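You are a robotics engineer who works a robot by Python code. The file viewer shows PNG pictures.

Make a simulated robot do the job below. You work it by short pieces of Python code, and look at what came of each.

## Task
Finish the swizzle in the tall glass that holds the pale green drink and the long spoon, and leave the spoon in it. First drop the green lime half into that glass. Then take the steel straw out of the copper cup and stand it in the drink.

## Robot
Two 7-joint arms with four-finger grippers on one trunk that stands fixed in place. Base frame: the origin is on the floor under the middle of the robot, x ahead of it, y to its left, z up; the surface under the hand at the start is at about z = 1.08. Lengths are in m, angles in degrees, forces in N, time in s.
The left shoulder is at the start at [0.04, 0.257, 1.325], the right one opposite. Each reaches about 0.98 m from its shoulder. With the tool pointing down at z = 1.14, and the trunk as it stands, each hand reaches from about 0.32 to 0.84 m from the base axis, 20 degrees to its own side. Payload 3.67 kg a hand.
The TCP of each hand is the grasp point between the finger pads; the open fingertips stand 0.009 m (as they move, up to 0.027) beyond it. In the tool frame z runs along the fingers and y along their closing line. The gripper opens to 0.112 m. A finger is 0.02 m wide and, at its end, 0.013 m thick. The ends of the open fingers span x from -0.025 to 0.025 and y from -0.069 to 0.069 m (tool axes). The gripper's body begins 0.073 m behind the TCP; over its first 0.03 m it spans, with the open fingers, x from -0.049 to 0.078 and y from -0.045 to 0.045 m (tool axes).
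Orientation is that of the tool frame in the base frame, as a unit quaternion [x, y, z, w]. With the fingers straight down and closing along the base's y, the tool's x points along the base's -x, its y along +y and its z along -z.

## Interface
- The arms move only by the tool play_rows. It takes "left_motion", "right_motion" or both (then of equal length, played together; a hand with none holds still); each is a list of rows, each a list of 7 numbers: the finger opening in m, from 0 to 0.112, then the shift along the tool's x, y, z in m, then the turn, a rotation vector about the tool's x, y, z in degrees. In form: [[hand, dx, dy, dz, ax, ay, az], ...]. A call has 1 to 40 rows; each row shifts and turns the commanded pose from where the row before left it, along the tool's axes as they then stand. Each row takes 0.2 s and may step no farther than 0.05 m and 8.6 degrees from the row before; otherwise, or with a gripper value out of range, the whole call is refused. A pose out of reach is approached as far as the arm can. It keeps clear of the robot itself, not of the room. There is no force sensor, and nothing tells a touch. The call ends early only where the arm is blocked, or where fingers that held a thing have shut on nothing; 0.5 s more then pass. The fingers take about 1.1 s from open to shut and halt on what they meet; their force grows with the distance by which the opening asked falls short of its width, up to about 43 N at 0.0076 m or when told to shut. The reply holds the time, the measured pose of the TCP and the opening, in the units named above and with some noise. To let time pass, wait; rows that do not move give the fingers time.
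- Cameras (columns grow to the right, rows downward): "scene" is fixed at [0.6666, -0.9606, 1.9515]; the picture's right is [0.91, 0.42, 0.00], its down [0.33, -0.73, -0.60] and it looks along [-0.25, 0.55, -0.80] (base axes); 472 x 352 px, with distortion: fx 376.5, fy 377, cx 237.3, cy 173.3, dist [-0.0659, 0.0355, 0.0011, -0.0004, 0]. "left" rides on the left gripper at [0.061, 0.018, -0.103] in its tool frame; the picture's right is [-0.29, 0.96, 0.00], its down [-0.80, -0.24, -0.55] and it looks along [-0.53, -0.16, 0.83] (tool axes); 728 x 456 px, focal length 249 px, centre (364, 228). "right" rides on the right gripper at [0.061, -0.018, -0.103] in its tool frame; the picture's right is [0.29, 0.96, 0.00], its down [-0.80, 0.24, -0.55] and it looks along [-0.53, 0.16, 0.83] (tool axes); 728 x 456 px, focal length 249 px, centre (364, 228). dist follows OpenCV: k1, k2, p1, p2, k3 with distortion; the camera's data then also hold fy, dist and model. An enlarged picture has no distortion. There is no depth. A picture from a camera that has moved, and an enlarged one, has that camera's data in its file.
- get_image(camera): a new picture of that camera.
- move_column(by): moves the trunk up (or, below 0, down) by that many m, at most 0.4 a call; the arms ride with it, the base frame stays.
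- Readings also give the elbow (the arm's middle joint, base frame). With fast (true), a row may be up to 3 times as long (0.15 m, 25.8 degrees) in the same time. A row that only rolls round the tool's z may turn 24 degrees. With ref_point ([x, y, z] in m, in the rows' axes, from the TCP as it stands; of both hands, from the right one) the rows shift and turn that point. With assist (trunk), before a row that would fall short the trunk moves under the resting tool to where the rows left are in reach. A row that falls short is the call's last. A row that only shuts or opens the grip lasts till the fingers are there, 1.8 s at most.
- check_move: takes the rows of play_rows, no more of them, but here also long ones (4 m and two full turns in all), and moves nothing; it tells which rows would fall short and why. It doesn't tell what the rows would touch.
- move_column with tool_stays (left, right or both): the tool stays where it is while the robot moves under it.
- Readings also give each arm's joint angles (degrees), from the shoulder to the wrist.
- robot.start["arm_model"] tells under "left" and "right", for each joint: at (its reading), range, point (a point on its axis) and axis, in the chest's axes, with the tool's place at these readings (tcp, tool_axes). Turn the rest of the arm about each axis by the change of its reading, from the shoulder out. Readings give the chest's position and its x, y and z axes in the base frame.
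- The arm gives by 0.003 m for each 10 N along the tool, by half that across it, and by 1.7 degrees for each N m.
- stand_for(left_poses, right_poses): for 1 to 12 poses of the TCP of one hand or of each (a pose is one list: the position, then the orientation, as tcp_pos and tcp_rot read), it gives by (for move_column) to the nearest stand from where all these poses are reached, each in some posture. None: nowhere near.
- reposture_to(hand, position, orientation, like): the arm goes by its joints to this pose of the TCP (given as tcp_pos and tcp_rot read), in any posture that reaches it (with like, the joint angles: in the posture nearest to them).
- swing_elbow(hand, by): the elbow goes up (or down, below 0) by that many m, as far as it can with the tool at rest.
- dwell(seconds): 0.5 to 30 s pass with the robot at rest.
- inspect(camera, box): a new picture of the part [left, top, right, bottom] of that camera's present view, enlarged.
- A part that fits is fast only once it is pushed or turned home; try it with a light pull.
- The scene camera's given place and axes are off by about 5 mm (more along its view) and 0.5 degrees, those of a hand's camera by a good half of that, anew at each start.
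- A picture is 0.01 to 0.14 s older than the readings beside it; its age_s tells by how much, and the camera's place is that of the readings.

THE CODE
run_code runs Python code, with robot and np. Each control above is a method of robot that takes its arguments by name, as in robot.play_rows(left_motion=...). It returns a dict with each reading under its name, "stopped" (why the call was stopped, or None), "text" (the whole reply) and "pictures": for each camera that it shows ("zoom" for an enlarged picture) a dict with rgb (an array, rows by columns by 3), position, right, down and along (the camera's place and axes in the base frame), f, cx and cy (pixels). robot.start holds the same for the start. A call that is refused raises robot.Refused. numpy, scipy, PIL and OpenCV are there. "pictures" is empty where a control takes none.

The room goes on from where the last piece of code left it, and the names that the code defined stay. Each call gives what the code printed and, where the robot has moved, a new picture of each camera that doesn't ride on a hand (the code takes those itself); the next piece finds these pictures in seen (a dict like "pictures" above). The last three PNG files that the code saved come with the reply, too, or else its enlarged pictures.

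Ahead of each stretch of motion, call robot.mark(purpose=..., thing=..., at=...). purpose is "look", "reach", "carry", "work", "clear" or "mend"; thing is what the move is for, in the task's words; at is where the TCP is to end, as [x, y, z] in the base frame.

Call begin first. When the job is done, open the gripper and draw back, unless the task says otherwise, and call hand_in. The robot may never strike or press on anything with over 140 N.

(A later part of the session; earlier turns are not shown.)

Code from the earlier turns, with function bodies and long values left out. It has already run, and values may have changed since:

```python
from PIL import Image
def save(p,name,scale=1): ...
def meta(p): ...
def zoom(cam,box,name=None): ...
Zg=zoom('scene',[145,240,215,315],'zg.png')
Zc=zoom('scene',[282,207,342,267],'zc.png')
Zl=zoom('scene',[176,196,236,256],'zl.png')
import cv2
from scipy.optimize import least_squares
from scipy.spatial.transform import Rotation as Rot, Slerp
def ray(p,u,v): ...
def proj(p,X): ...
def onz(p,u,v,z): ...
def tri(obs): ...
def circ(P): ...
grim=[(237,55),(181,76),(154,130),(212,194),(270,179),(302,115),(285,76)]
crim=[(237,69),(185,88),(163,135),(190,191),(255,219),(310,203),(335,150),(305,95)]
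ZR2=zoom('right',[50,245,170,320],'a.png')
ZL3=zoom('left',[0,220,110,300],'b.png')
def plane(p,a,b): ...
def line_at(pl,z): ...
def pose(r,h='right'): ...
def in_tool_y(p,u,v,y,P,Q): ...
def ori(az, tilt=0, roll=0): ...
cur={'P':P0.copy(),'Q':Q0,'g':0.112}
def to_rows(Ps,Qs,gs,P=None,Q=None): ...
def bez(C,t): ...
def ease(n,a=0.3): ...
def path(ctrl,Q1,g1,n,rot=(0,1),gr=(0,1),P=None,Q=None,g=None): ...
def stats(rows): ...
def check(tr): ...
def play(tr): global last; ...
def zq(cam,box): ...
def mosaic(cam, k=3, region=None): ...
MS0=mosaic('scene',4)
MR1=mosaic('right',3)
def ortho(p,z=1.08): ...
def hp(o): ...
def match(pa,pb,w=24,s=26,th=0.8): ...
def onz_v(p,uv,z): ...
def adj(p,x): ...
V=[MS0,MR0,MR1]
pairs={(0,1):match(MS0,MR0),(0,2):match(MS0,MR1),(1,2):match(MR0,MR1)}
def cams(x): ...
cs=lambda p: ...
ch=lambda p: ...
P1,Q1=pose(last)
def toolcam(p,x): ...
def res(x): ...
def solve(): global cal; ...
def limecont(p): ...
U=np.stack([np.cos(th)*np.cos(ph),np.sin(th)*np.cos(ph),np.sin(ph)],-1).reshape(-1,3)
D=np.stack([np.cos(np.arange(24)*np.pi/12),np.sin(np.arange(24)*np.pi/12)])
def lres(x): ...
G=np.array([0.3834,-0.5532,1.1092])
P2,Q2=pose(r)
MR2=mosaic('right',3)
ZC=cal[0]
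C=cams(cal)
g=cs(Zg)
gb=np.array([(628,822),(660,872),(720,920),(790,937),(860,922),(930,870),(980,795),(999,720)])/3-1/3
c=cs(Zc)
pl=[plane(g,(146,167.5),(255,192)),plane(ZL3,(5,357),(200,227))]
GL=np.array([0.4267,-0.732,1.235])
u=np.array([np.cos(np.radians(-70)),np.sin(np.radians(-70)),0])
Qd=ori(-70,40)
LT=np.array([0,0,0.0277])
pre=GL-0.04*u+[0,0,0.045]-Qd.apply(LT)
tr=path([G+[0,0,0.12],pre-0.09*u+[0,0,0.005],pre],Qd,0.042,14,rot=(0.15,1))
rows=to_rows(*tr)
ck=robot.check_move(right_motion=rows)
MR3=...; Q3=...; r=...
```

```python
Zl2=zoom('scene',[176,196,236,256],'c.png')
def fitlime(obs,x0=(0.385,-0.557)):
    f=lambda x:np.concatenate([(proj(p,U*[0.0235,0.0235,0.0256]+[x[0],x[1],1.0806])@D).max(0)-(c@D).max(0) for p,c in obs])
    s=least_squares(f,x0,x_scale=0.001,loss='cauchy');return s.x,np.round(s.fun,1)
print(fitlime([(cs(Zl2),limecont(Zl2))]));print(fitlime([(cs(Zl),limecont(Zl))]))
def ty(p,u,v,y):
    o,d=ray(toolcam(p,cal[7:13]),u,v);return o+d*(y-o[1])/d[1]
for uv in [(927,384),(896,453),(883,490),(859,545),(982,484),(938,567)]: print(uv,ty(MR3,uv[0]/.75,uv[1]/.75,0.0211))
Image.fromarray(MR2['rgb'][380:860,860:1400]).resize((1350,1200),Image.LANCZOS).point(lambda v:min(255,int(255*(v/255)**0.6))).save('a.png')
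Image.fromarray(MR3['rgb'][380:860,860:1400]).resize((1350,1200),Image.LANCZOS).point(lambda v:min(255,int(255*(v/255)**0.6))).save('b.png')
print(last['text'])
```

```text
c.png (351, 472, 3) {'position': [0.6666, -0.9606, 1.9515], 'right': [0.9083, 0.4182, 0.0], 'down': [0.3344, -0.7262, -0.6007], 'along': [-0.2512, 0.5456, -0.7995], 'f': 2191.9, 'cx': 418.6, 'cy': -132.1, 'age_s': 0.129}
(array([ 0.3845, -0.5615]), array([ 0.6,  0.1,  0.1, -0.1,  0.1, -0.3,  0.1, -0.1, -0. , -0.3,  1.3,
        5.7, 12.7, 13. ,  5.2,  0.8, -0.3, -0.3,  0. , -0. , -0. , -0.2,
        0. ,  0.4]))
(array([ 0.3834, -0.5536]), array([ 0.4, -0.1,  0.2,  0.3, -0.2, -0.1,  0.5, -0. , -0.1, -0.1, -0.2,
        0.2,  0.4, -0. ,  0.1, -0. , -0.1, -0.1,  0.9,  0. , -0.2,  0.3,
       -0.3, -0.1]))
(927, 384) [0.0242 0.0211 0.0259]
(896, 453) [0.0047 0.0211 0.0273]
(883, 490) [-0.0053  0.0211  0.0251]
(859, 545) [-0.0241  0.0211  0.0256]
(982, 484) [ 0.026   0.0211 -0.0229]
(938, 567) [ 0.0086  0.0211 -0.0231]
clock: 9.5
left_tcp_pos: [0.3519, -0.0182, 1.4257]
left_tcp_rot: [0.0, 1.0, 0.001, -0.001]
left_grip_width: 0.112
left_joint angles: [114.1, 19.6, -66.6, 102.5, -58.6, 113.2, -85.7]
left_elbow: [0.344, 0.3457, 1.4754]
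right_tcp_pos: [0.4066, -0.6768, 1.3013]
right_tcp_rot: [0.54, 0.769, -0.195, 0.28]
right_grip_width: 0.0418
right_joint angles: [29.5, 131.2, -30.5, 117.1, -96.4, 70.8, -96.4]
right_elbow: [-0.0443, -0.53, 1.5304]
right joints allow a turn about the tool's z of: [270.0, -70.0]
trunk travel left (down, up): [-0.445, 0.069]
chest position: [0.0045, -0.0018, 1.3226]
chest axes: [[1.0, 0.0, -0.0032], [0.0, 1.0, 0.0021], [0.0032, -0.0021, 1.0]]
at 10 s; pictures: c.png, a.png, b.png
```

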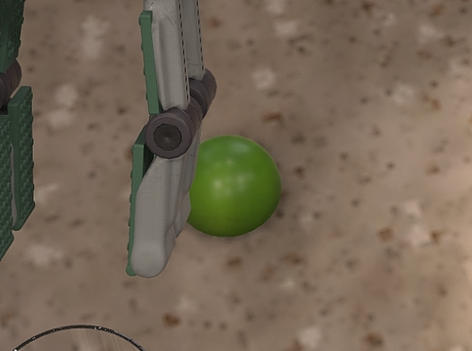

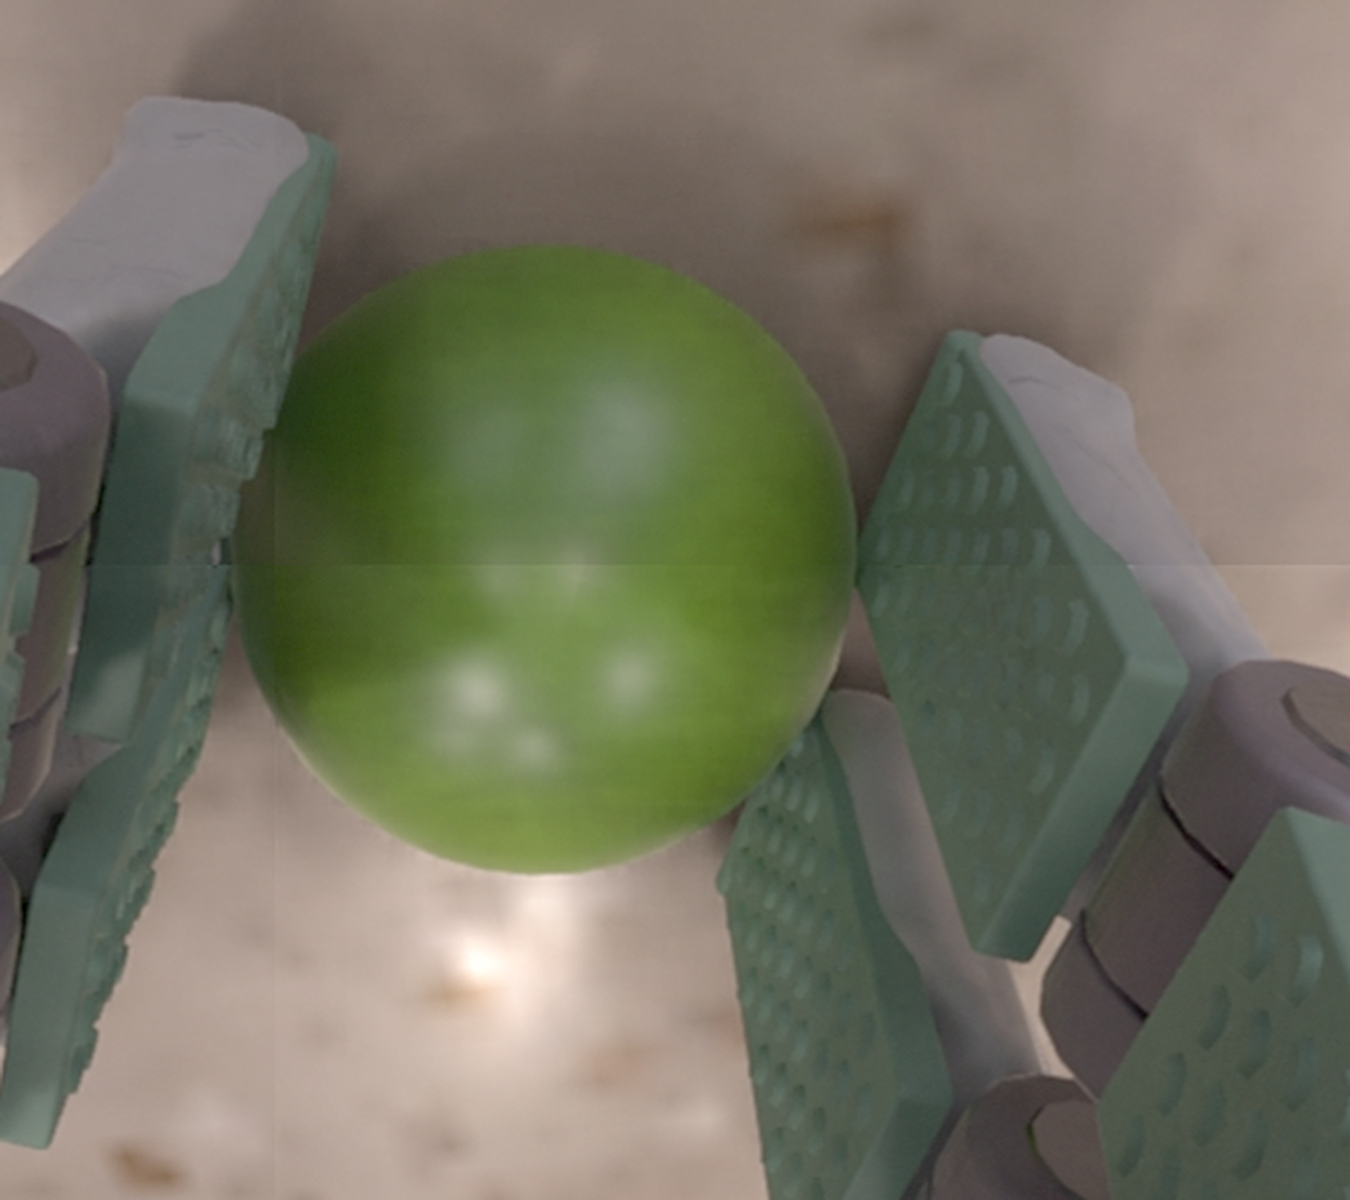

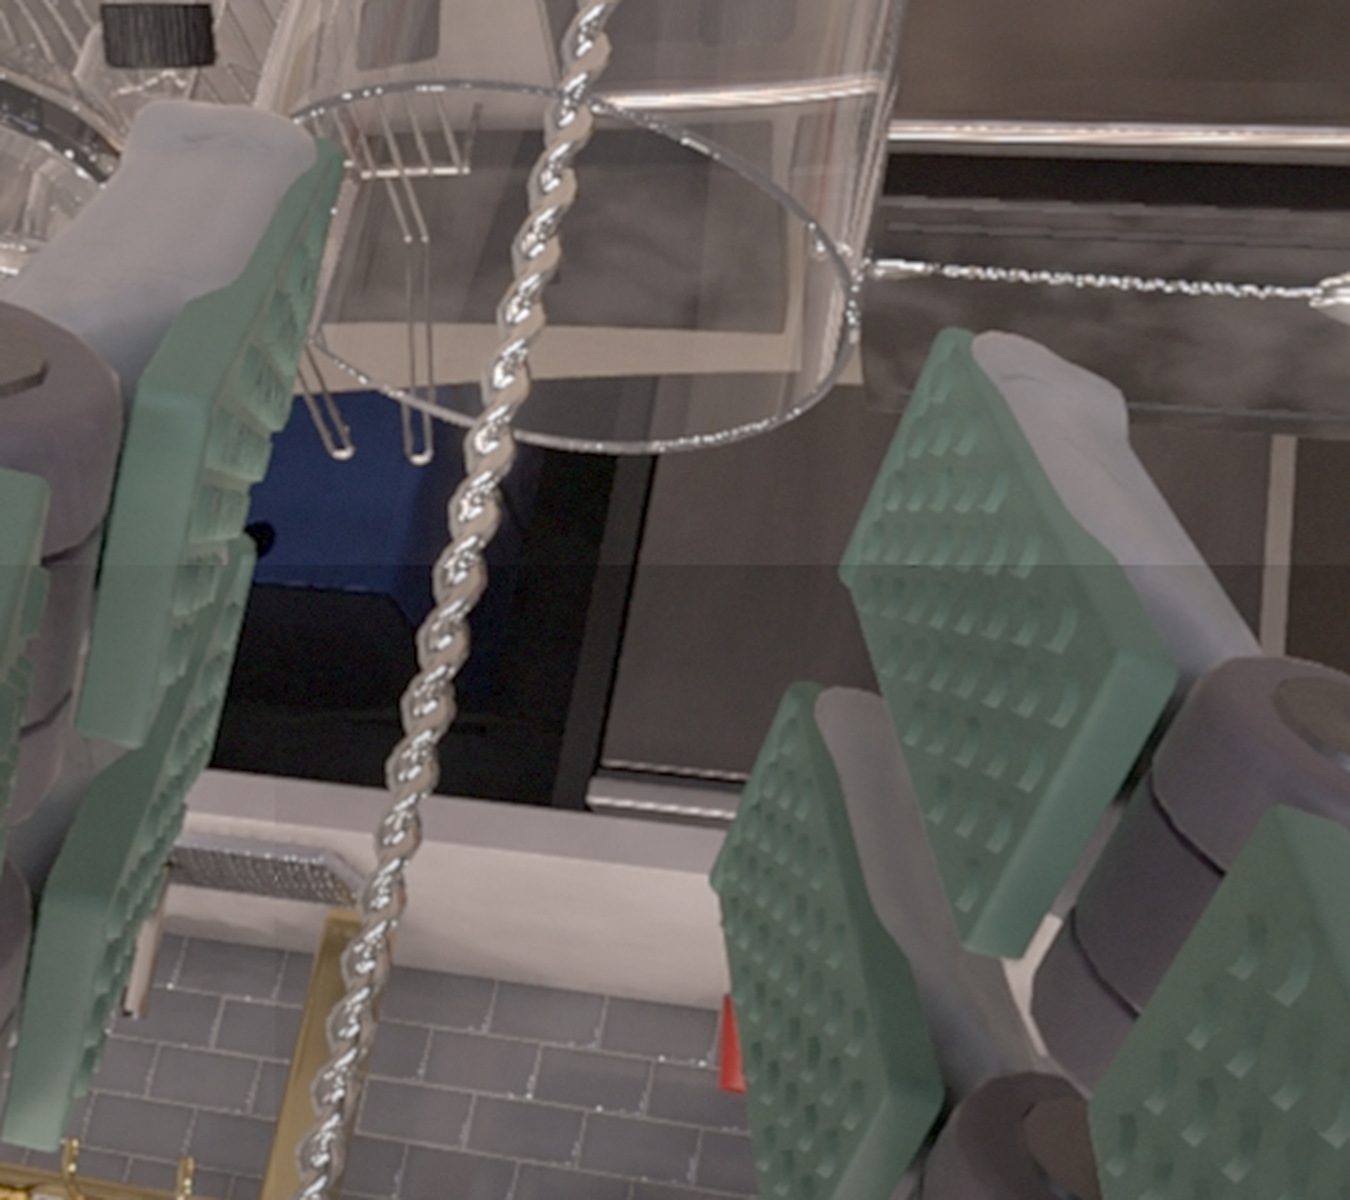

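```python
V.append(MR3);pairs[(0,4)]=match(MS0,MR3,th=0.75);pairs[(2,4)]=match(MR1,MR3,th=0.75);print({k:len(v) for k,v in pairs.items()})
solve();ZC=cal[0];C=cams(cal)
for i,Q in ((2,Q1),(3,Q2),(4,Q3)): print('tcp from cam',C[i]['position']-Q.apply(toolcam(MR1,cal[7:13])['position']))
# lime in the tool frame at the grasp
pts=np.array([(550,245),(420,272),(320,345),(232,560),(262,690),(380,820),(550,873),(700,833),(800,735),(856,540),(810,390),(690,277)])
pts=(pts+0.5)/2.5-0.5+[860,380];tc=toolcam(MR2,cal[7:13])
def sil(p,X,pts):
    h=cv2.convexHull(proj(p,X).astype(np.float32));return np.array([cv2.pointPolygonTest(h,(float(a),float(b)),True) for a,b in pts])
s=least_squares(lambda x:sil(tc,U*[0.0235,0.0235,-0.0256]+x-1,pts),np.array([0,0,0.0277])+1,diff_step=1e-4);print('lime in tool',s.x-1,s.fun)
Zgr=dict(Zl);Zgr.update(f=2195.0,cx=425.0,cy=-97.5)
Pg=C[3]['position']-Q2.apply(tc['position'])
print('tip corners',proj(cs(Zgr),Pg+Q2.apply([[-0.025,-0.02175,0.026],[-0.025,0.02175,0.026]])))
rim3=(np.array([(300,120),(380,92),(470,85),(600,102),(700,143),(800,213),(855,310),(820,392),(730,435),(620,447),(430,408),(330,355)])+0.5)/2.5-0.5+[860,380]
for z in (1.23,1.233,1.236,1.24): print('glass rim',z,circ([onz(cs(Zg),a,b,z) for a,b in grim]),circ([onz(C[4],a,b,z) for a,b in rim3]))
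pl=[plane(cs(Zg),(146,167.5),(255,192)),plane(C[4],(857/.75,150/.75),(724/.75,705/.75))]
for z in (1.09,1.15,1.236,1.3,1.35,1.38): print('spoon',line_at(pl,z), proj(cs(Zg),line_at(pl,z)),proj(C[4],line_at(pl,z))*.75)
print(fitlime([(cs(Zl2),limecont(Zl2))])[0],fitlime([(cs(Zl),limecont(Zl))])[0],fitlime([(C[2],limecont(MR1))])[0])
```

```text
{(0, 1): 548, (0, 2): 175, (1, 2): 55, (0, 3): 92, (2, 3): 93, (0, 4): 22, (2, 4): 8}
z 1.0814573414409165 0.0011718553998217906
scene [-0.0014  0.0018  0.001 ] [ 0.3904 -0.1378  0.215 ]
hand [ 0.0014 -0.0017  0.0026] [0.3747 0.1355 0.0617] [0.0002 0.0005 0.0008]
rms 0.38319934021346175 tips [0.0071 0.0211 0.0003]
[[-0.      0.0003  0.0001 -0.0001 -0.0005  0.    ]
 [-0.0009  0.0003  0.0001 -0.0004  0.0005 -0.0005]
 [ 0.0001 -0.0002 -0.0001  0.0001 -0.0007 -0.0005]
 [ 0.0005 -0.0001 -0.0002  0.0008  0.0005  0.0013]]
tcp from cam [ 0.3864 -0.5574  1.1718]
tcp from cam [ 0.3833 -0.5518  1.1087]
tcp from cam [ 0.4067 -0.678   1.3016]
lime in tool [-0.0014 -0.0001  0.0278] [-1.6008 -0.1204  2.5948 -0.3936 -0.7313  0.8569 -0.6963 -1.0935  0.6373
  0.9602  1.3607 -1.7699]
tip corners [[186.491  249.7434]
 [283.8751 256.7972]]
glass rim 1.23 (array([ 0.424 , -0.7307]), np.float64(0.0324), np.float64(0.0002)) (array([ 0.4298, -0.7413]), np.float64(0.0339), np.float64(0.0004))
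glass rim 1.233 (array([ 0.425 , -0.7316]), np.float64(0.0323), np.float64(0.0002)) (array([ 0.4277, -0.7368]), np.float64(0.0329), np.float64(0.0004))
glass rim 1.236 (array([ 0.4261, -0.7326]), np.float64(0.0321), np.float64(0.0002)) (array([ 0.4256, -0.7324]), np.float64(0.032), np.float64(0.0004))
glass rim 1.24 (array([ 0.4274, -0.7339]), np.float64(0.032), np.float64(0.0002)) (array([ 0.4228, -0.7264]), np.float64(0.0308), np.float64(0.0003))
spoon [ 0.4172 -0.7105  1.09  ] [[272.1105 195.9198]] [[889.5025  14.5859]]
spoon [ 0.4248 -0.7301  1.15  ] [[252.2061 191.4446]] [[850.2977 178.1674]]
spoon [ 0.4358 -0.7581  1.236 ] [[217.9946 183.7528]] [[795.0795 408.5644]]
spoon [ 0.4439 -0.779   1.3   ] [[186.8273 176.7454]] [[754.7142 576.9881]]
spoon [ 0.4503 -0.7953  1.35  ] [[157.9942 170.2628]] [[723.6005 706.8096]]
spoon [ 0.4541 -0.8051  1.38  ] [[138.3451 165.845 ]] [[705.1068 783.9742]]
[ 0.3841 -0.5615] [ 0.3829 -0.5535] [ 0.3832 -0.5537]
at 10 s; pictures: none, as the robot has not moved
```

```python
GL=np.array([0.4259,-0.7325,1.236])
G=np.array([0.3895,-0.5768,1.1068])
tr=path([cur['P']-0.08*u+[0,0,0.005],G+[0,0,0.14],G],ori(-70),0.066,15,rot=(0,0.75),gr=(0.1,0.6))
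for p,q in zip(tr[0],tr[1]):
    l=p+q.apply([-0.025,0,0.026]);print(l,np.linalg.norm((l-GL)[:2]).round(3))
tr[0].append(G);tr[1].append(ori(-70));tr[2].append(0.066)
tr[0].append(G);tr[1].append(ori(-70));tr[2].append(0.041)
robot.mark(purpose='mend',thing='green lime half',at=G.tolist())
r=play(tr);P4,Q4=pose(r)
def lime_in_tool(p,x0=(0.015,0,0.026)):
    c=limecont(p);c=cv2.convexHull(c.astype(np.float32))[:,0];t=toolcam(p,cal[7:13])
    s=least_squares(lambda x:sil(t,U*[0.0235,0.0235,-0.0256]+x-1,c),np.array(x0)+1,diff_step=1e-4,loss='cauchy');return s.x-1,np.median(np.abs(s.fun)).round(2),c.min(0),c.max(0)
BOX=[250,100,470,260]
H0=zq('right',BOX);save(H0,'a.png',2);print(lime_in_tool(H0))
Z=zoom('scene',[165,195,245,255],'c.png')
```

```text
[ 0.4179 -0.7078  1.2971] 0.026
[ 0.4144 -0.6975  1.2956] 0.037
[ 0.4094 -0.6815  1.2915] 0.054
[ 0.4044 -0.6625  1.2821] 0.073
[ 0.401  -0.6449  1.2663] 0.091
[ 0.3992 -0.6315  1.2463] 0.105
[ 0.3984 -0.6216  1.2241] 0.114
[ 0.398  -0.6143  1.2011] 0.121
[ 0.3978 -0.6087  1.1777] 0.127
[ 0.3976 -0.6042  1.1542] 0.131
[ 0.3976 -0.6017  1.1319] 0.134
[ 0.3979 -0.6008  1.1117] 0.135
[ 0.398  -0.6004  1.0953] 0.135
[ 0.398  -0.6003  1.0845] 0.135
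[ 0.3981 -0.6003  1.0808] 0.135
rows 17 max step 0.0215 max turn 4.54
stopped None | clock 13.6 pos [ 0.3908 -0.5751  1.1065] err [ 0.0013  0.0017 -0.0003] roterr [-0.2535  0.0376  0.2094] grip 0.0441 joints [27.4, 114.9, -41.2, 113.3, -73.5, 71.2, -103.5] elbow [0.0002, -0.5823, 1.4494]
(array([ 0.0155, -0.0004,  0.0265]), np.float64(1.69), array([286.,  76.], dtype=float32), array([512., 340.], dtype=float32))
c.png (351, 472, 3) {'position': [0.6666, -0.9606, 1.9515], 'right': [0.9083, 0.4182, 0.0], 'down': [0.3344, -0.7262, -0.6007], 'along': [-0.2512, 0.5456, -0.7995], 'f': 2191.9, 'cx': 424.8, 'cy': -126.2, 'age_s': 0.107}
at 14 s; pictures: scene, a.png, c.png
```

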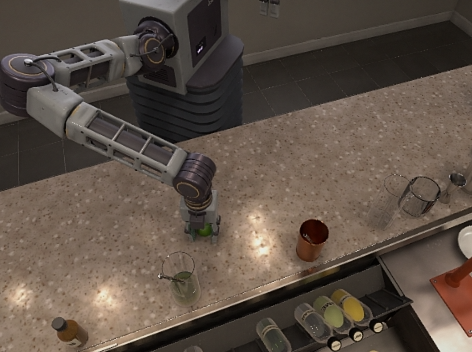

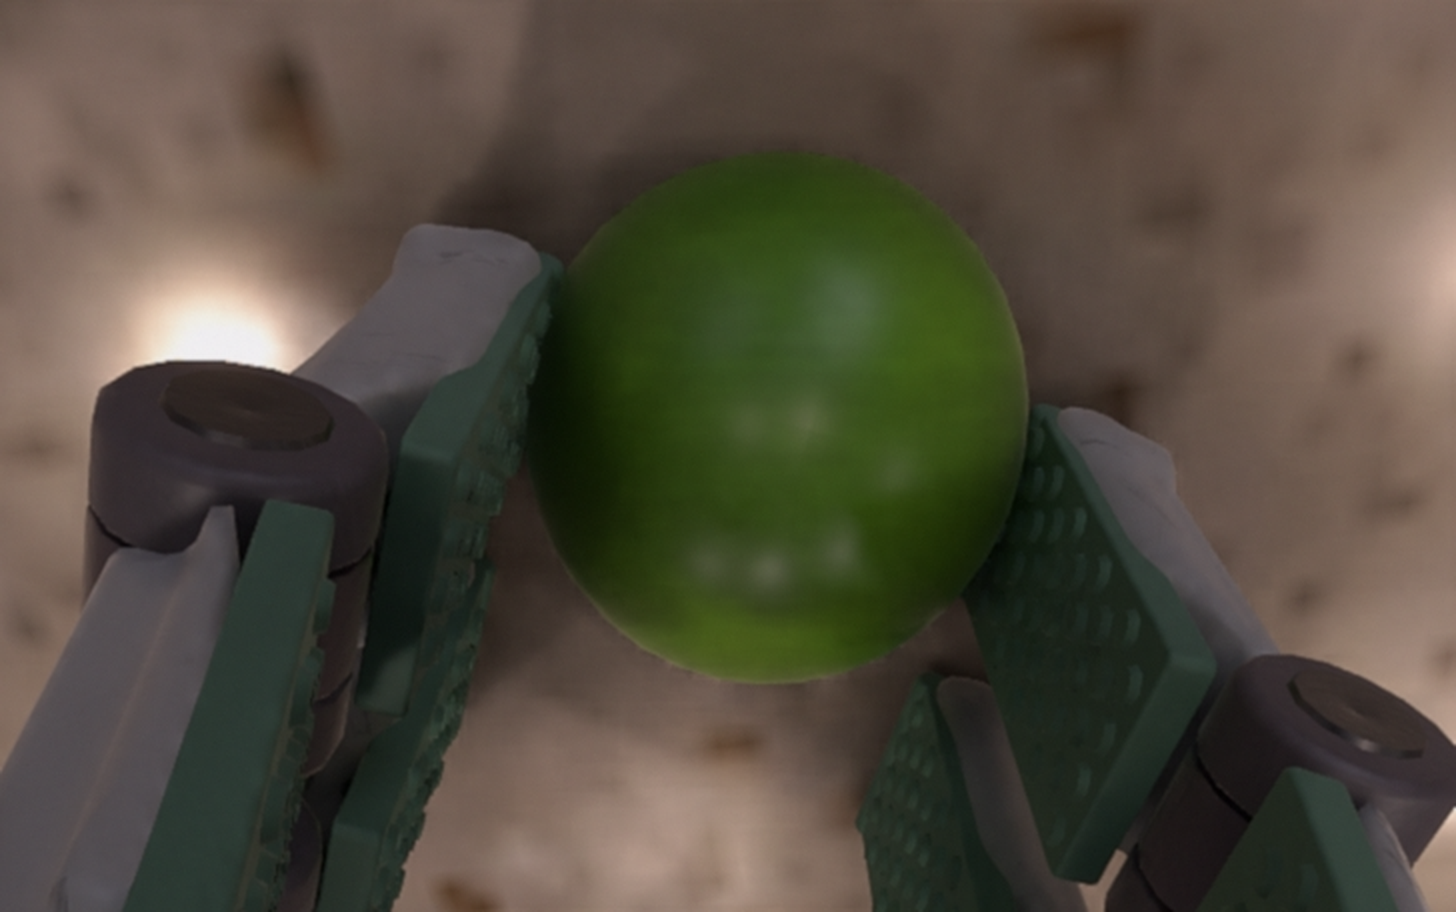

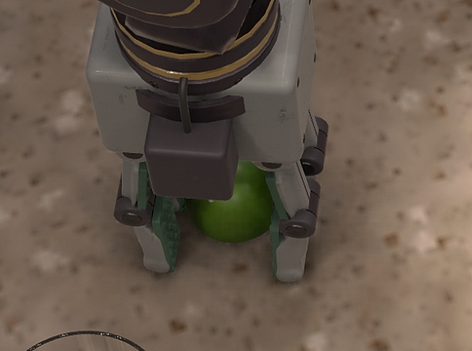

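```python
robot.mark(purpose='mend',thing='green lime half',at=(G+[0,0,0.012]).tolist())
tr=path([G+[0,0,0.012]],ori(-70),0.041,2)
r=play(tr)
H1=zq('right',BOX);save(H1,'a.png');print(lime_in_tool(H1))
r=robot.dwell(seconds=0.8);print(r['clock'],r['right_grip_width'],r['right_tcp_pos'])
H2=zq('right',BOX);save(H2,'b.png');print(lime_in_tool(H2))
```

```text
rows 2 max step 0.006 max turn 0.0
stopped None | clock 14.5 pos [ 0.3899 -0.5758  1.1193] err [0.0004 0.001  0.0005] roterr [-0.2535  0.0376  0.2094] grip 0.0441 joints [28.1, 115.6, -40.5, 113.3, -72.6, 72.4, -103.9] elbow [0.0014, -0.584, 1.4527]
(array([ 0.0156, -0.0005,  0.0263]), np.float64(1.74), array([283.,  76.], dtype=float32), array([512., 340.], dtype=float32))
15.3 0.0441 [0.3902, -0.5756, 1.1189]
(array([ 0.0155, -0.0004,  0.0265]), np.float64(1.46), array([283.,  76.], dtype=float32), array([512., 340.], dtype=float32))
at 15 s; pictures: scene, a.png, b.png
```

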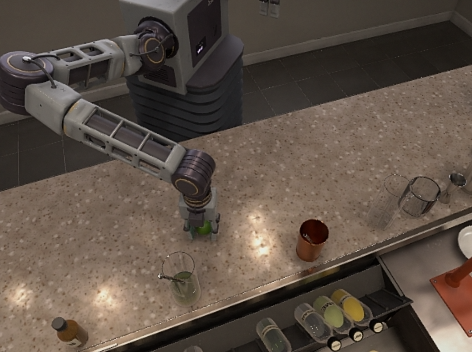

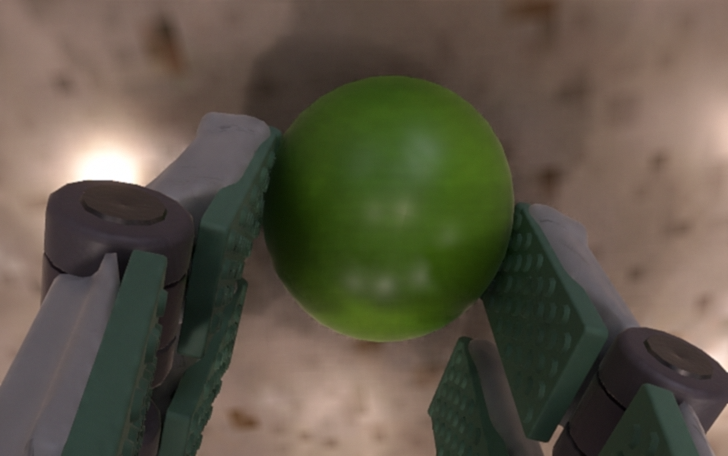

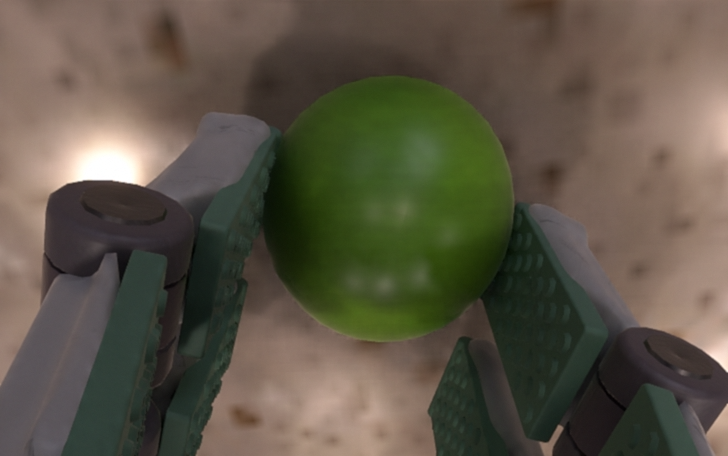

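```python
cur['P']=cur['P']+[0.0003,0.0008,0.0]
LT=np.array([0.0155,-0.0003,0.0264]);Qd=ori(-70,50)
rel=GL+0.001*u+[0,0,0.015]-Qd.apply(LT);print(rel)
tr=path([cur['P']+[0,0,0.13],rel-0.13*u+[0,0,0.03],rel-0.02*u+[0,0,0.05],rel+[0,0,0.03],rel],Qd,0.041,18,rot=(0.2,0.92))
for p,q in zip(tr[0],tr[1]):
    l=p+q.apply(LT);print(l,np.linalg.norm((l-GL)[:2]).round(3))
ck=robot.check_move(right_motion=to_rows(*tr));print(ck['text'])
if 'every row' in ck['text']:
    robot.mark(purpose='carry',thing='green lime half',at=rel.tolist())
    r=play(tr);P5,Q5=pose(r)
    H3=zq('right',BOX);save(H3,'a.png',2)
    Z=zoom('scene',[140,225,220,305]);save(Z,'c.png',2)
```

```text
[ 0.423  -0.7237  1.2798]
[ 0.3842 -0.5615  1.0955] 0.176
[ 0.3842 -0.5616  1.1046] 0.176
[ 0.3841 -0.562   1.1188] 0.176
[ 0.3838 -0.5631  1.137 ] 0.175
[ 0.3837 -0.5659  1.1573] 0.172
[ 0.3844 -0.572   1.1772] 0.166
[ 0.3853 -0.5802  1.1968] 0.158
[ 0.3869 -0.5909  1.2157] 0.147
[ 0.3894 -0.6044  1.2334] 0.133
[ 0.3928 -0.6209  1.249 ] 0.116
[ 0.3974 -0.6398  1.2621] 0.097
[ 0.403  -0.6608  1.2719] 0.075
[ 0.4096 -0.6831  1.2779] 0.052
[ 0.4165 -0.7051  1.2791] 0.029
[ 0.4227 -0.7233  1.2739] 0.01
[ 0.4256 -0.7317  1.263 ] 0.001
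[ 0.4262 -0.7334  1.2541] 0.001
[ 0.4262 -0.7334  1.251 ] 0.001
every row is in reach
rows 18 max step 0.0214 max turn 4.93
stopped None | clock 19.3 pos [ 0.422  -0.7219  1.2789] err [-0.001   0.0018 -0.0009] roterr [0.1017 0.0445 0.2785] grip 0.0441 joints [25.2, 130.1, -34.8, 116.5, -111.9, 64.3, -87.8] elbow [-0.0257, -0.5383, 1.5292]
None (351, 472, 3) {'position': [0.6666, -0.9606, 1.9515], 'right': [0.9083, 0.4182, 0.0], 'down': [0.3344, -0.7262, -0.6007], 'along': [-0.2512, 0.5456, -0.7995], 'f': 1627.5, 'cx': 485.7, 'cy': -223.6, 'age_s': 0.105}
at 19 s; pictures: scene, a.png, c.png
```

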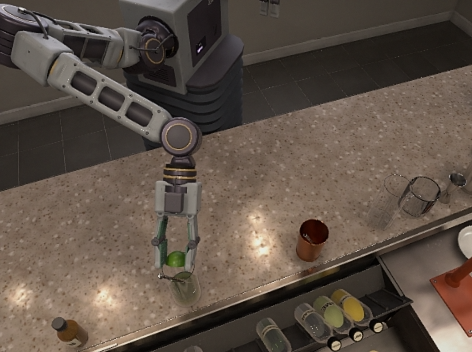

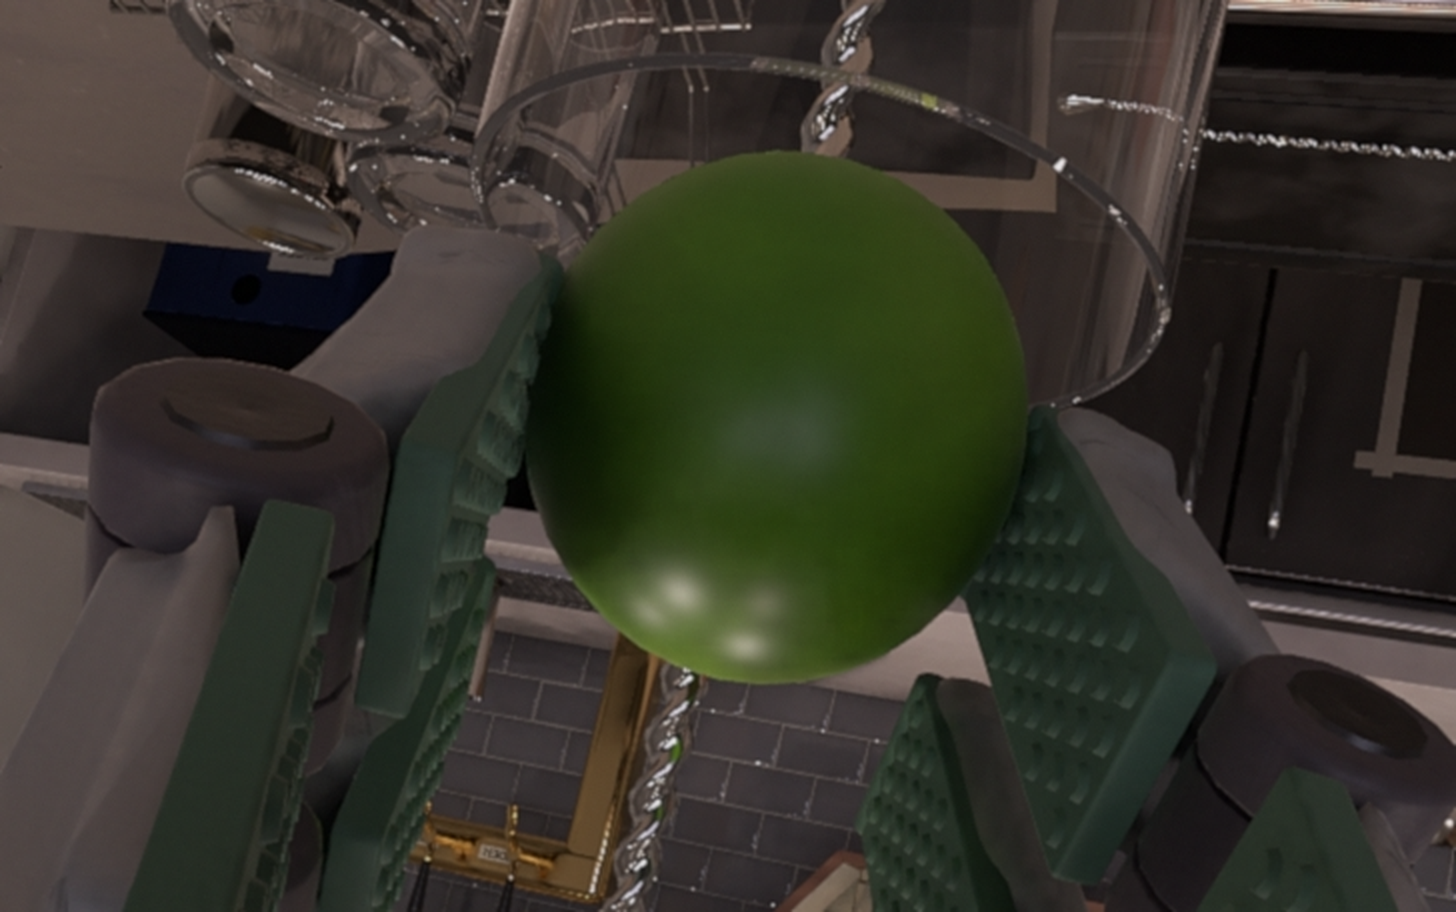

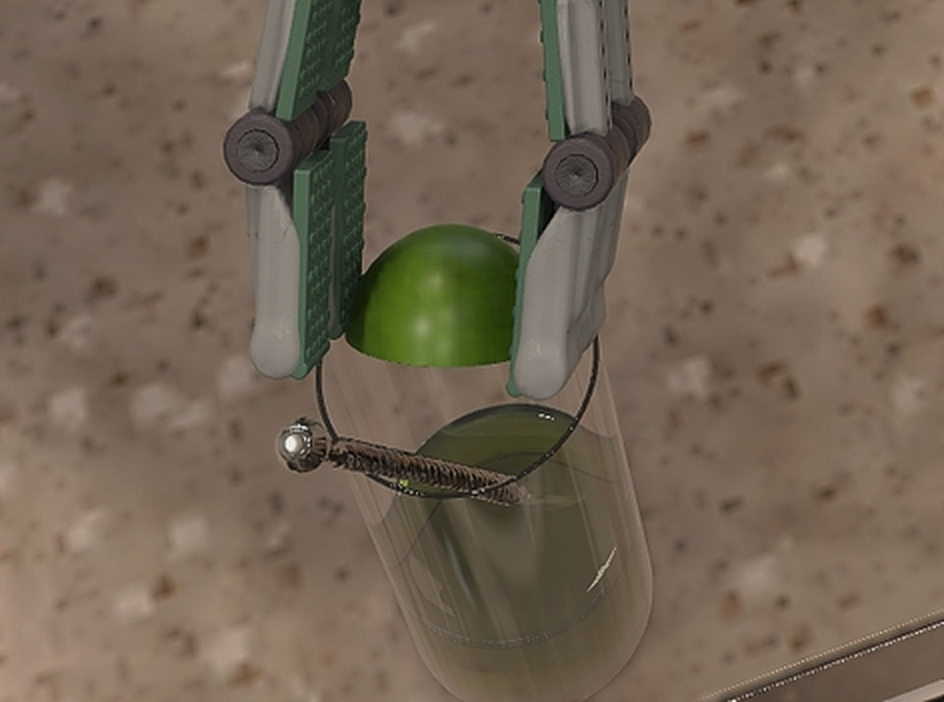

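```python
def handcam(p,P,Q):
    t=toolcam(p,cal[7:13]);q=dict(t);q['position']=P+Q.apply(t['position'])
    for k in('right','down','along'): q[k]=Q.apply(t[k])
    return q
hc=handcam(H3,P5,Q5)
rim5=np.array([(480,190),(500,115),(600,70),(750,62),(930,100),(1060,165),(1150,260),(1163,320),(1080,400)])/2-0.25
for z in (1.234,1.236,1.238): print(z,circ([onz(hc,a,b,z) for a,b in rim5]))
c=circ([onz(hc,a,b,1.236) for a,b in rim5])[0];l=P5+Q5.apply(LT);print('lime',l,'off',l[:2]-c)
if np.linalg.norm(l[:2]-c)<0.0035:
    robot.mark(purpose='clear',thing='green lime half',at=rel.tolist())
    r=play(([cur['P']]*2,[cur['Q']]*2,[0.056]*2));P5,Q5=pose(r)
    MR5=mosaic('right',3);save(MR5,'a.png',0.75)
    Zg2=zoom('scene',[145,240,215,315]);save(Zg2,'c.png',3)
```

```text
1.234 (array([ 0.4272, -0.7339]), np.float64(0.0331), np.float64(0.0003))
1.236 (array([ 0.4253, -0.7302]), np.float64(0.032), np.float64(0.0003))
1.238 (array([ 0.4233, -0.7264]), np.float64(0.031), np.float64(0.0003))
lime [ 0.4252 -0.7316  1.25  ] off [-0.     -0.0015]
rows 2 max step 0.0 max turn 0.0
stopped None | clock 20.0 pos [ 0.4218 -0.722   1.2789] err [-0.0012  0.0017 -0.0009] roterr [0.1613 0.1296 0.2508] grip 0.0565 joints [25.3, 130.1, -34.8, 116.4, -111.8, 64.3, -87.9] elbow [-0.0257, -0.5383, 1.5292]
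None (351, 472, 3) {'position': [0.6666, -0.9606, 1.9515], 'right': [0.9083, 0.4182, 0.0], 'down': [0.3344, -0.7262, -0.6007], 'along': [-0.2512, 0.5456, -0.7995], 'f': 1731.3, 'cx': 501.8, 'cy': -306.9, 'age_s': 0.124}
at 20 s; pictures: scene, a.png, c.png
```

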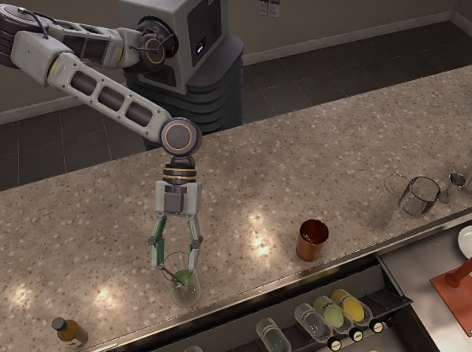

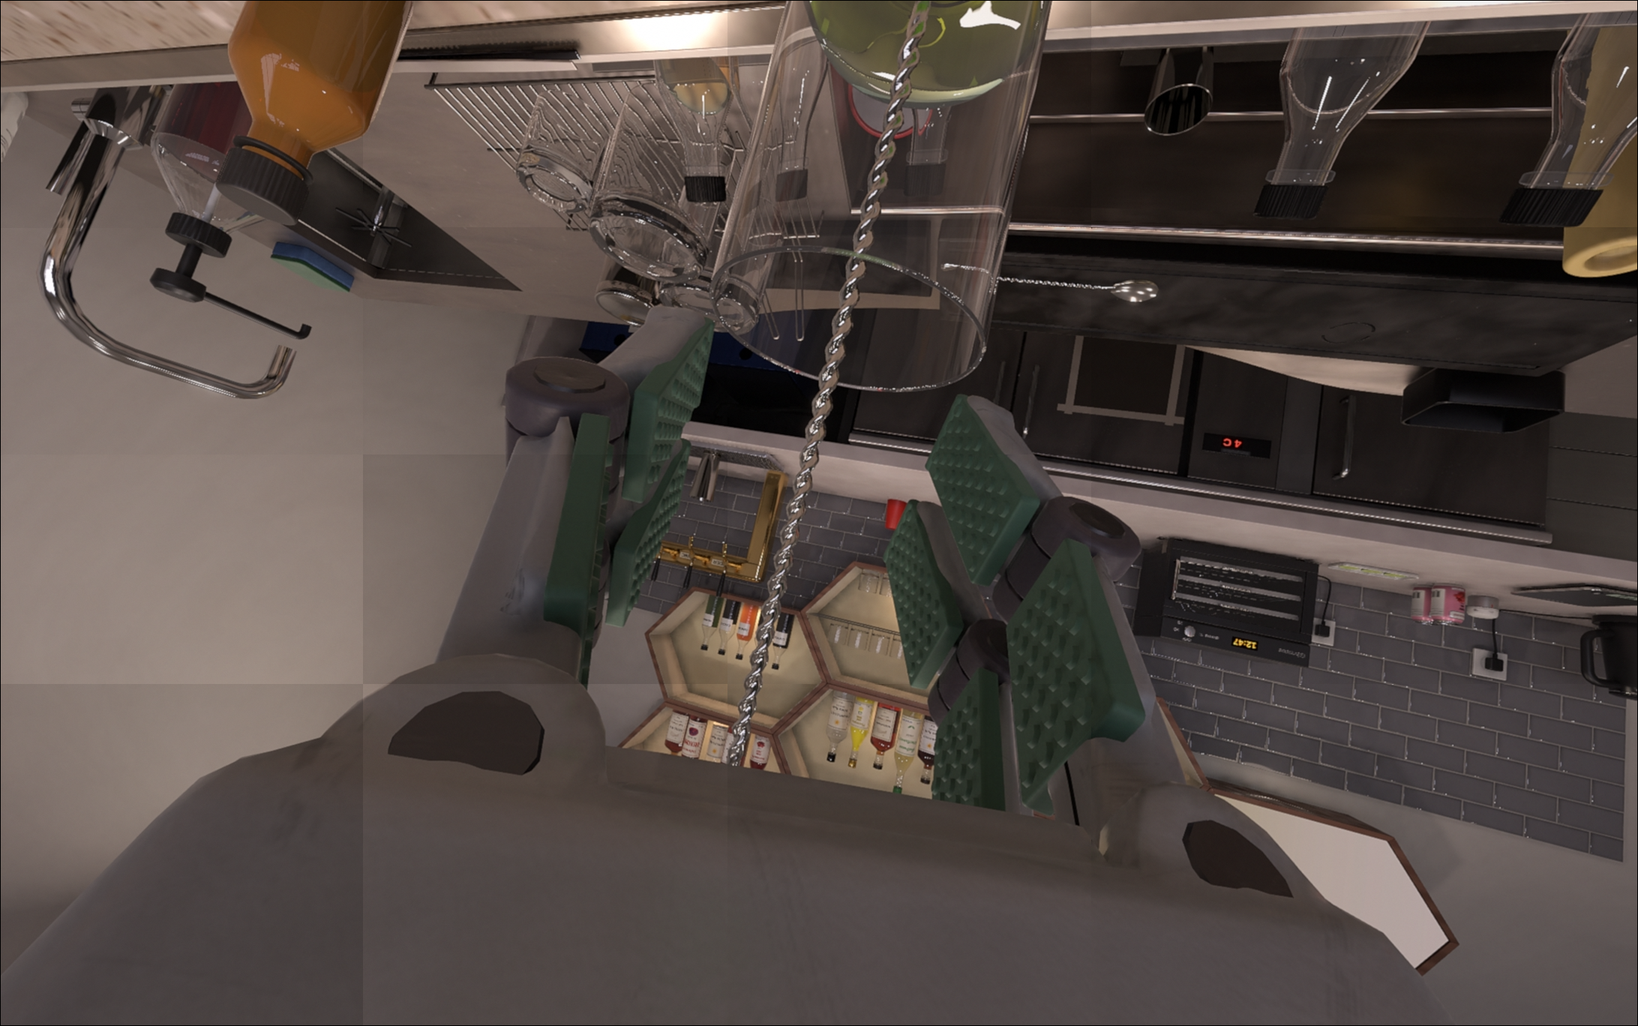

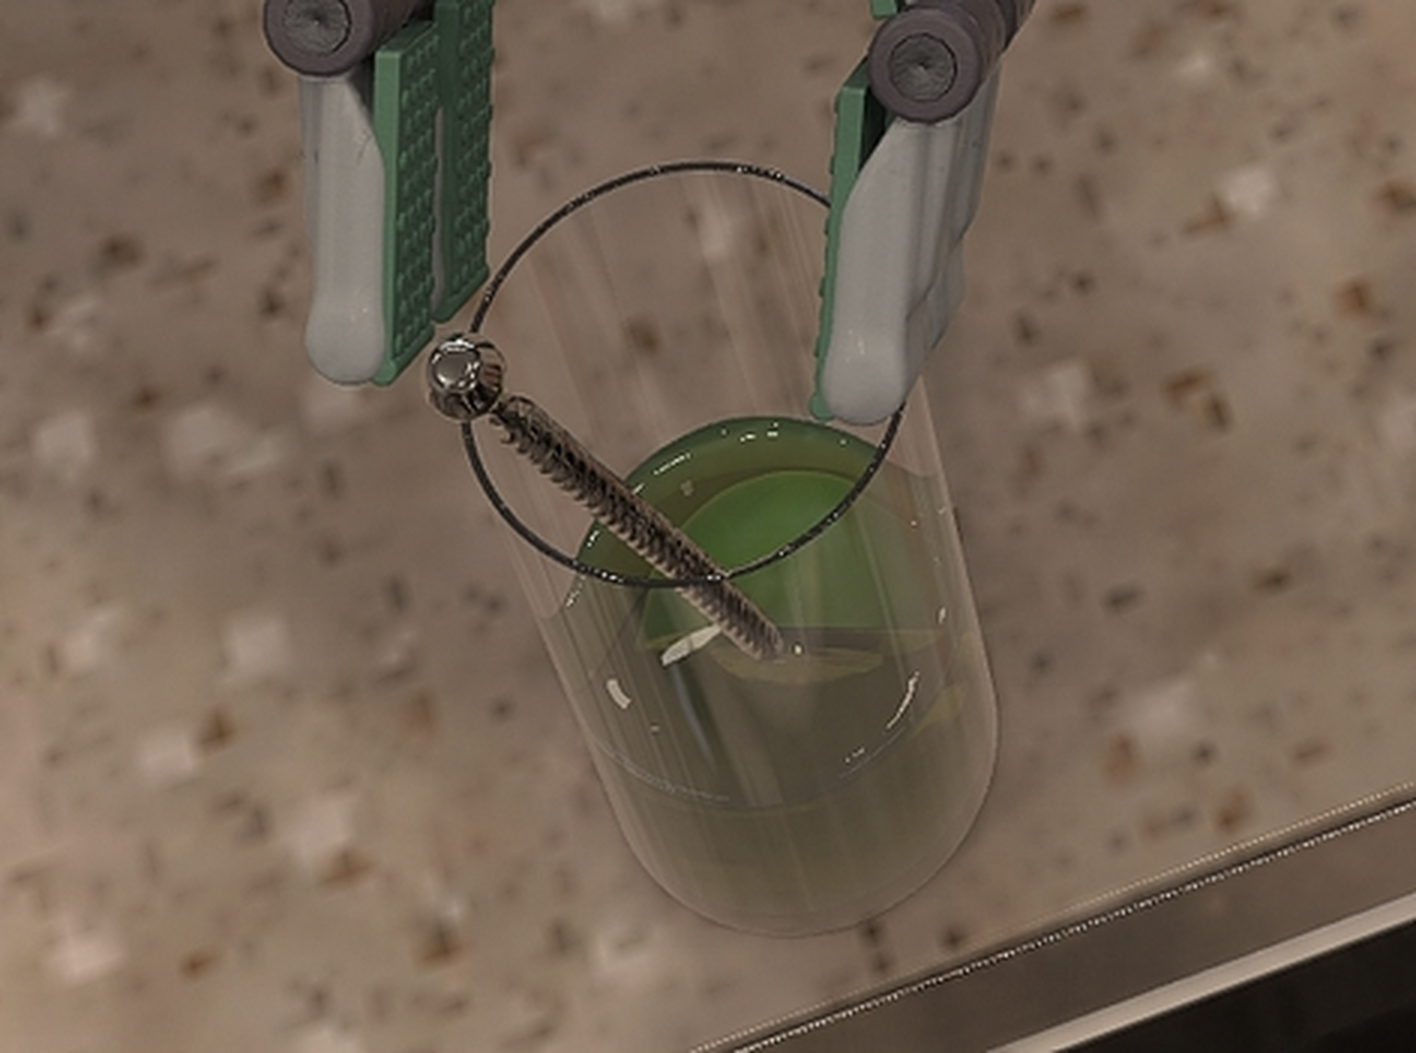

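```python
v=np.array([-u[1],u[0],0]);ez=np.array([0,0,1.])
hc=handcam(MR5,P5+[0.0003,-0.001,0],Q5)
pls=[plane(cs(Zg2),(466/3,375/3),(765/3,640/3)),plane(hc,(908/.75,60/.75),(738/.75,750/.75))]
uvz=lambda X:np.array([(X-GL)@u,(X-GL)@v,X[2]])
for z in (1.09,1.15,1.236,1.3,1.35,1.375): print('spoon',line_at(pls,z),uvz(line_at(pls,z)),proj(cs(Zg2),line_at(pls,z))*3)
c=cs(Zc)
plst=[plane(c,(195,163.3),(244,215)),plane(C[2],(1472/.75,845/.75),(1529/.75,1020/.75))]
print('straw top',tri([(c,195,163.3),(adj(ZR2,cal[7:13]+cal[13:19]),248,230)]))
for z in (1.085,1.18,1.26,1.27): print(line_at(plst,z),proj(c,line_at(plst,z)))
ST=line_at(plst,1.266);SD=ST-line_at(plst,1.1);SD/=np.linalg.norm(SD);print(ST,SD)
dT=-np.array([1,0,1])/np.sqrt(2);topT=np.array([0.0,0,-0.007])
def align(Q,d):
    a=Q.apply(dT);ax=np.cross(a,d);return Rot.from_rotvec(ax/np.linalg.norm(ax)*np.arccos(a@d))*Q
Qc=align(ori(-55,56),SD);Gc=ST-Qc.apply(topT);print(Qc.as_matrix(),Gc)
cur['P']=cur['P']+[-0.0005,0.001,-0.0005]
zc=Qc.apply([0,0,1]);prec=Gc-0.055*zc
tr=path([cur['P']-0.06*u+[0,0,0.05],prec-0.07*zc+[-0.04,0,0],prec],Qc,0.036,14,rot=(0.15,0.95),gr=(0.3,0.8))
sp=np.array([line_at(pls,z) for z in np.linspace(1.236,1.38,30)])
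def clearance(P,Q,g,pts):
    L=Q.inv().apply(pts-P);w=g/2
    boxes=[([-0.025,w,-0.023],[0.025,w+0.016,0.027]),([-0.025,-w-0.016,-0.023],[0.025,-w,0.027]),([-0.028,-w-0.025,-0.075],[0.028,w+0.025,-0.018]),([-0.049,-0.045,-0.13],[0.078,0.045,-0.073]),([-0.065,-0.065,-0.28],[0.08,0.065,-0.103])]
    return min(np.linalg.norm(np.maximum(0,np.maximum(np.array(a)-L,L-np.array(b))),axis=1).min() for a,b in boxes)
rimp=GL+0.033*np.c_[D.T,np.zeros(24)];stp=ST-np.linspace(0,0.2,40)[:,None]*SD
for p,q,g in zip(*tr): print(p,[round(clearance(p,q,g,x),3) for x in (sp,rimp,stp)])
check(tr)
```

```text
spoon [ 0.4236 -0.7248  1.09  ] [-0.008   0.0004  1.09  ] [[807.8953 678.1383]]
spoon [ 0.4294 -0.7383  1.15  ] [0.0066 0.0013 1.15  ] [[755.8801 632.0325]]
spoon [ 0.4377 -0.7576  1.236 ] [0.0276 0.0025 1.236 ] [[667.4111 553.6142]]
spoon [ 0.4439 -0.772   1.3   ] [0.0433 0.0034 1.3   ] [[587.8254 483.0699]]
spoon [ 0.4487 -0.7832  1.35  ] [0.0555 0.0041 1.35  ] [[515.043  418.5561]]
spoon [ 0.4511 -0.7888  1.375 ] [0.0616 0.0044 1.375 ] [[474.4091 382.5386]]
straw top (array([ 0.6373, -0.5755,  1.2654]), [0.0, 0.0])
[ 0.6578 -0.4892  1.085 ] [[245.0756 216.2763]]
[ 0.6474 -0.5349  1.18  ] [[222.1917 192.1284]]
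[ 0.6386 -0.5734  1.26  ] [[198.3969 167.0192]]
[ 0.6375 -0.5782  1.27  ] [[195.0585 163.4965]]
[ 0.638  -0.5763  1.266 ] [-0.0985 -0.4313  0.8968]
[[-0.3657  0.7817  0.5051]
 [ 0.8242  0.5241 -0.2143]
 [-0.4323  0.3379 -0.836 ]] [ 0.6415 -0.5778  1.2601]
[ 0.4214 -0.719   1.2825] [np.float64(0.03), np.float64(0.01), np.float64(0.199)]
[ 0.4205 -0.7079  1.2912] [np.float64(0.04), np.float64(0.019), np.float64(0.198)]
[ 0.4243 -0.6905  1.3028] [np.float64(0.05), np.float64(0.031), np.float64(0.189)]
[ 0.4346 -0.6699  1.3141] [np.float64(0.063), np.float64(0.045), np.float64(0.176)]
[ 0.4494 -0.6498  1.3231] [np.float64(0.076), np.float64(0.058), np.float64(0.158)]
[ 0.467  -0.6311  1.3298] [np.float64(0.093), np.float64(0.075), np.float64(0.138)]
[ 0.4867 -0.6138  1.3342] [np.float64(0.113), np.float64(0.094), np.float64(0.119)]
[ 0.5082 -0.5983  1.3364] [np.float64(0.136), np.float64(0.113), np.float64(0.101)]
[ 0.531  -0.5848  1.336 ] [np.float64(0.16), np.float64(0.134), np.float64(0.085)]
[ 0.555  -0.5739  1.3325] [np.float64(0.177), np.float64(0.154), np.float64(0.068)]
[ 0.5786 -0.5669  1.3256] [np.float64(0.177), np.float64(0.172), np.float64(0.054)]
[ 0.5979 -0.5647  1.3166] [np.float64(0.177), np.float64(0.181), np.float64(0.039)]
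[ 0.6098 -0.5653  1.3091] [np.float64(0.179), np.float64(0.185), np.float64(0.03)]
[ 0.6137 -0.566   1.3061] [np.float64(0.18), np.float64(0.186), np.float64(0.028)]
rows 14 max step 0.0266 max turn 3.93
every row is in reach
at 20 s; pictures: scene
```

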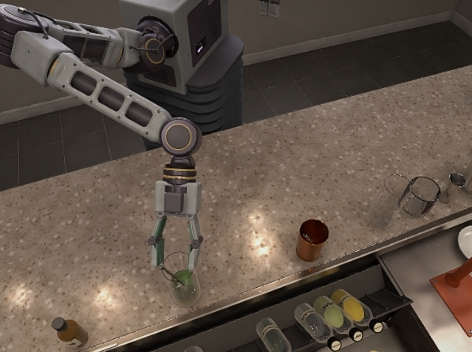

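```python
robot.mark(purpose='reach',thing='steel straw',at=Gc.tolist())
r=play(tr);P6,Q6=pose(r)
MR6=mosaic('right',3);save(MR6,'a.png',0.75)
H6=zq('right',[250,40,470,240]);save(H6,'b.png',2)
Zg3=zoom('scene',[145,240,215,315]);save(Zg3,'c.png',3)
```

```text
rows 14 max step 0.0266 max turn 3.93
stopped None | clock 23.3 pos [ 0.6141 -0.5665  1.3065] err [ 0.0004 -0.0005  0.0004] roterr [ 0.0801  0.0774 -0.0711] grip 0.037 joints [-8.7, 118.8, 11.1, 96.0, -82.0, 61.0, -102.7] elbow [0.0992, -0.5633, 1.4946]
None (351, 472, 3) {'position': [0.6666, -0.9606, 1.9515], 'right': [0.9083, 0.4182, 0.0], 'down': [0.3344, -0.7262, -0.6007], 'along': [-0.2512, 0.5456, -0.7995], 'f': 1731.3, 'cx': 501.8, 'cy': -306.9, 'age_s': 0.116}
at 23 s; pictures: scene, a.png, b.png, c.png
```

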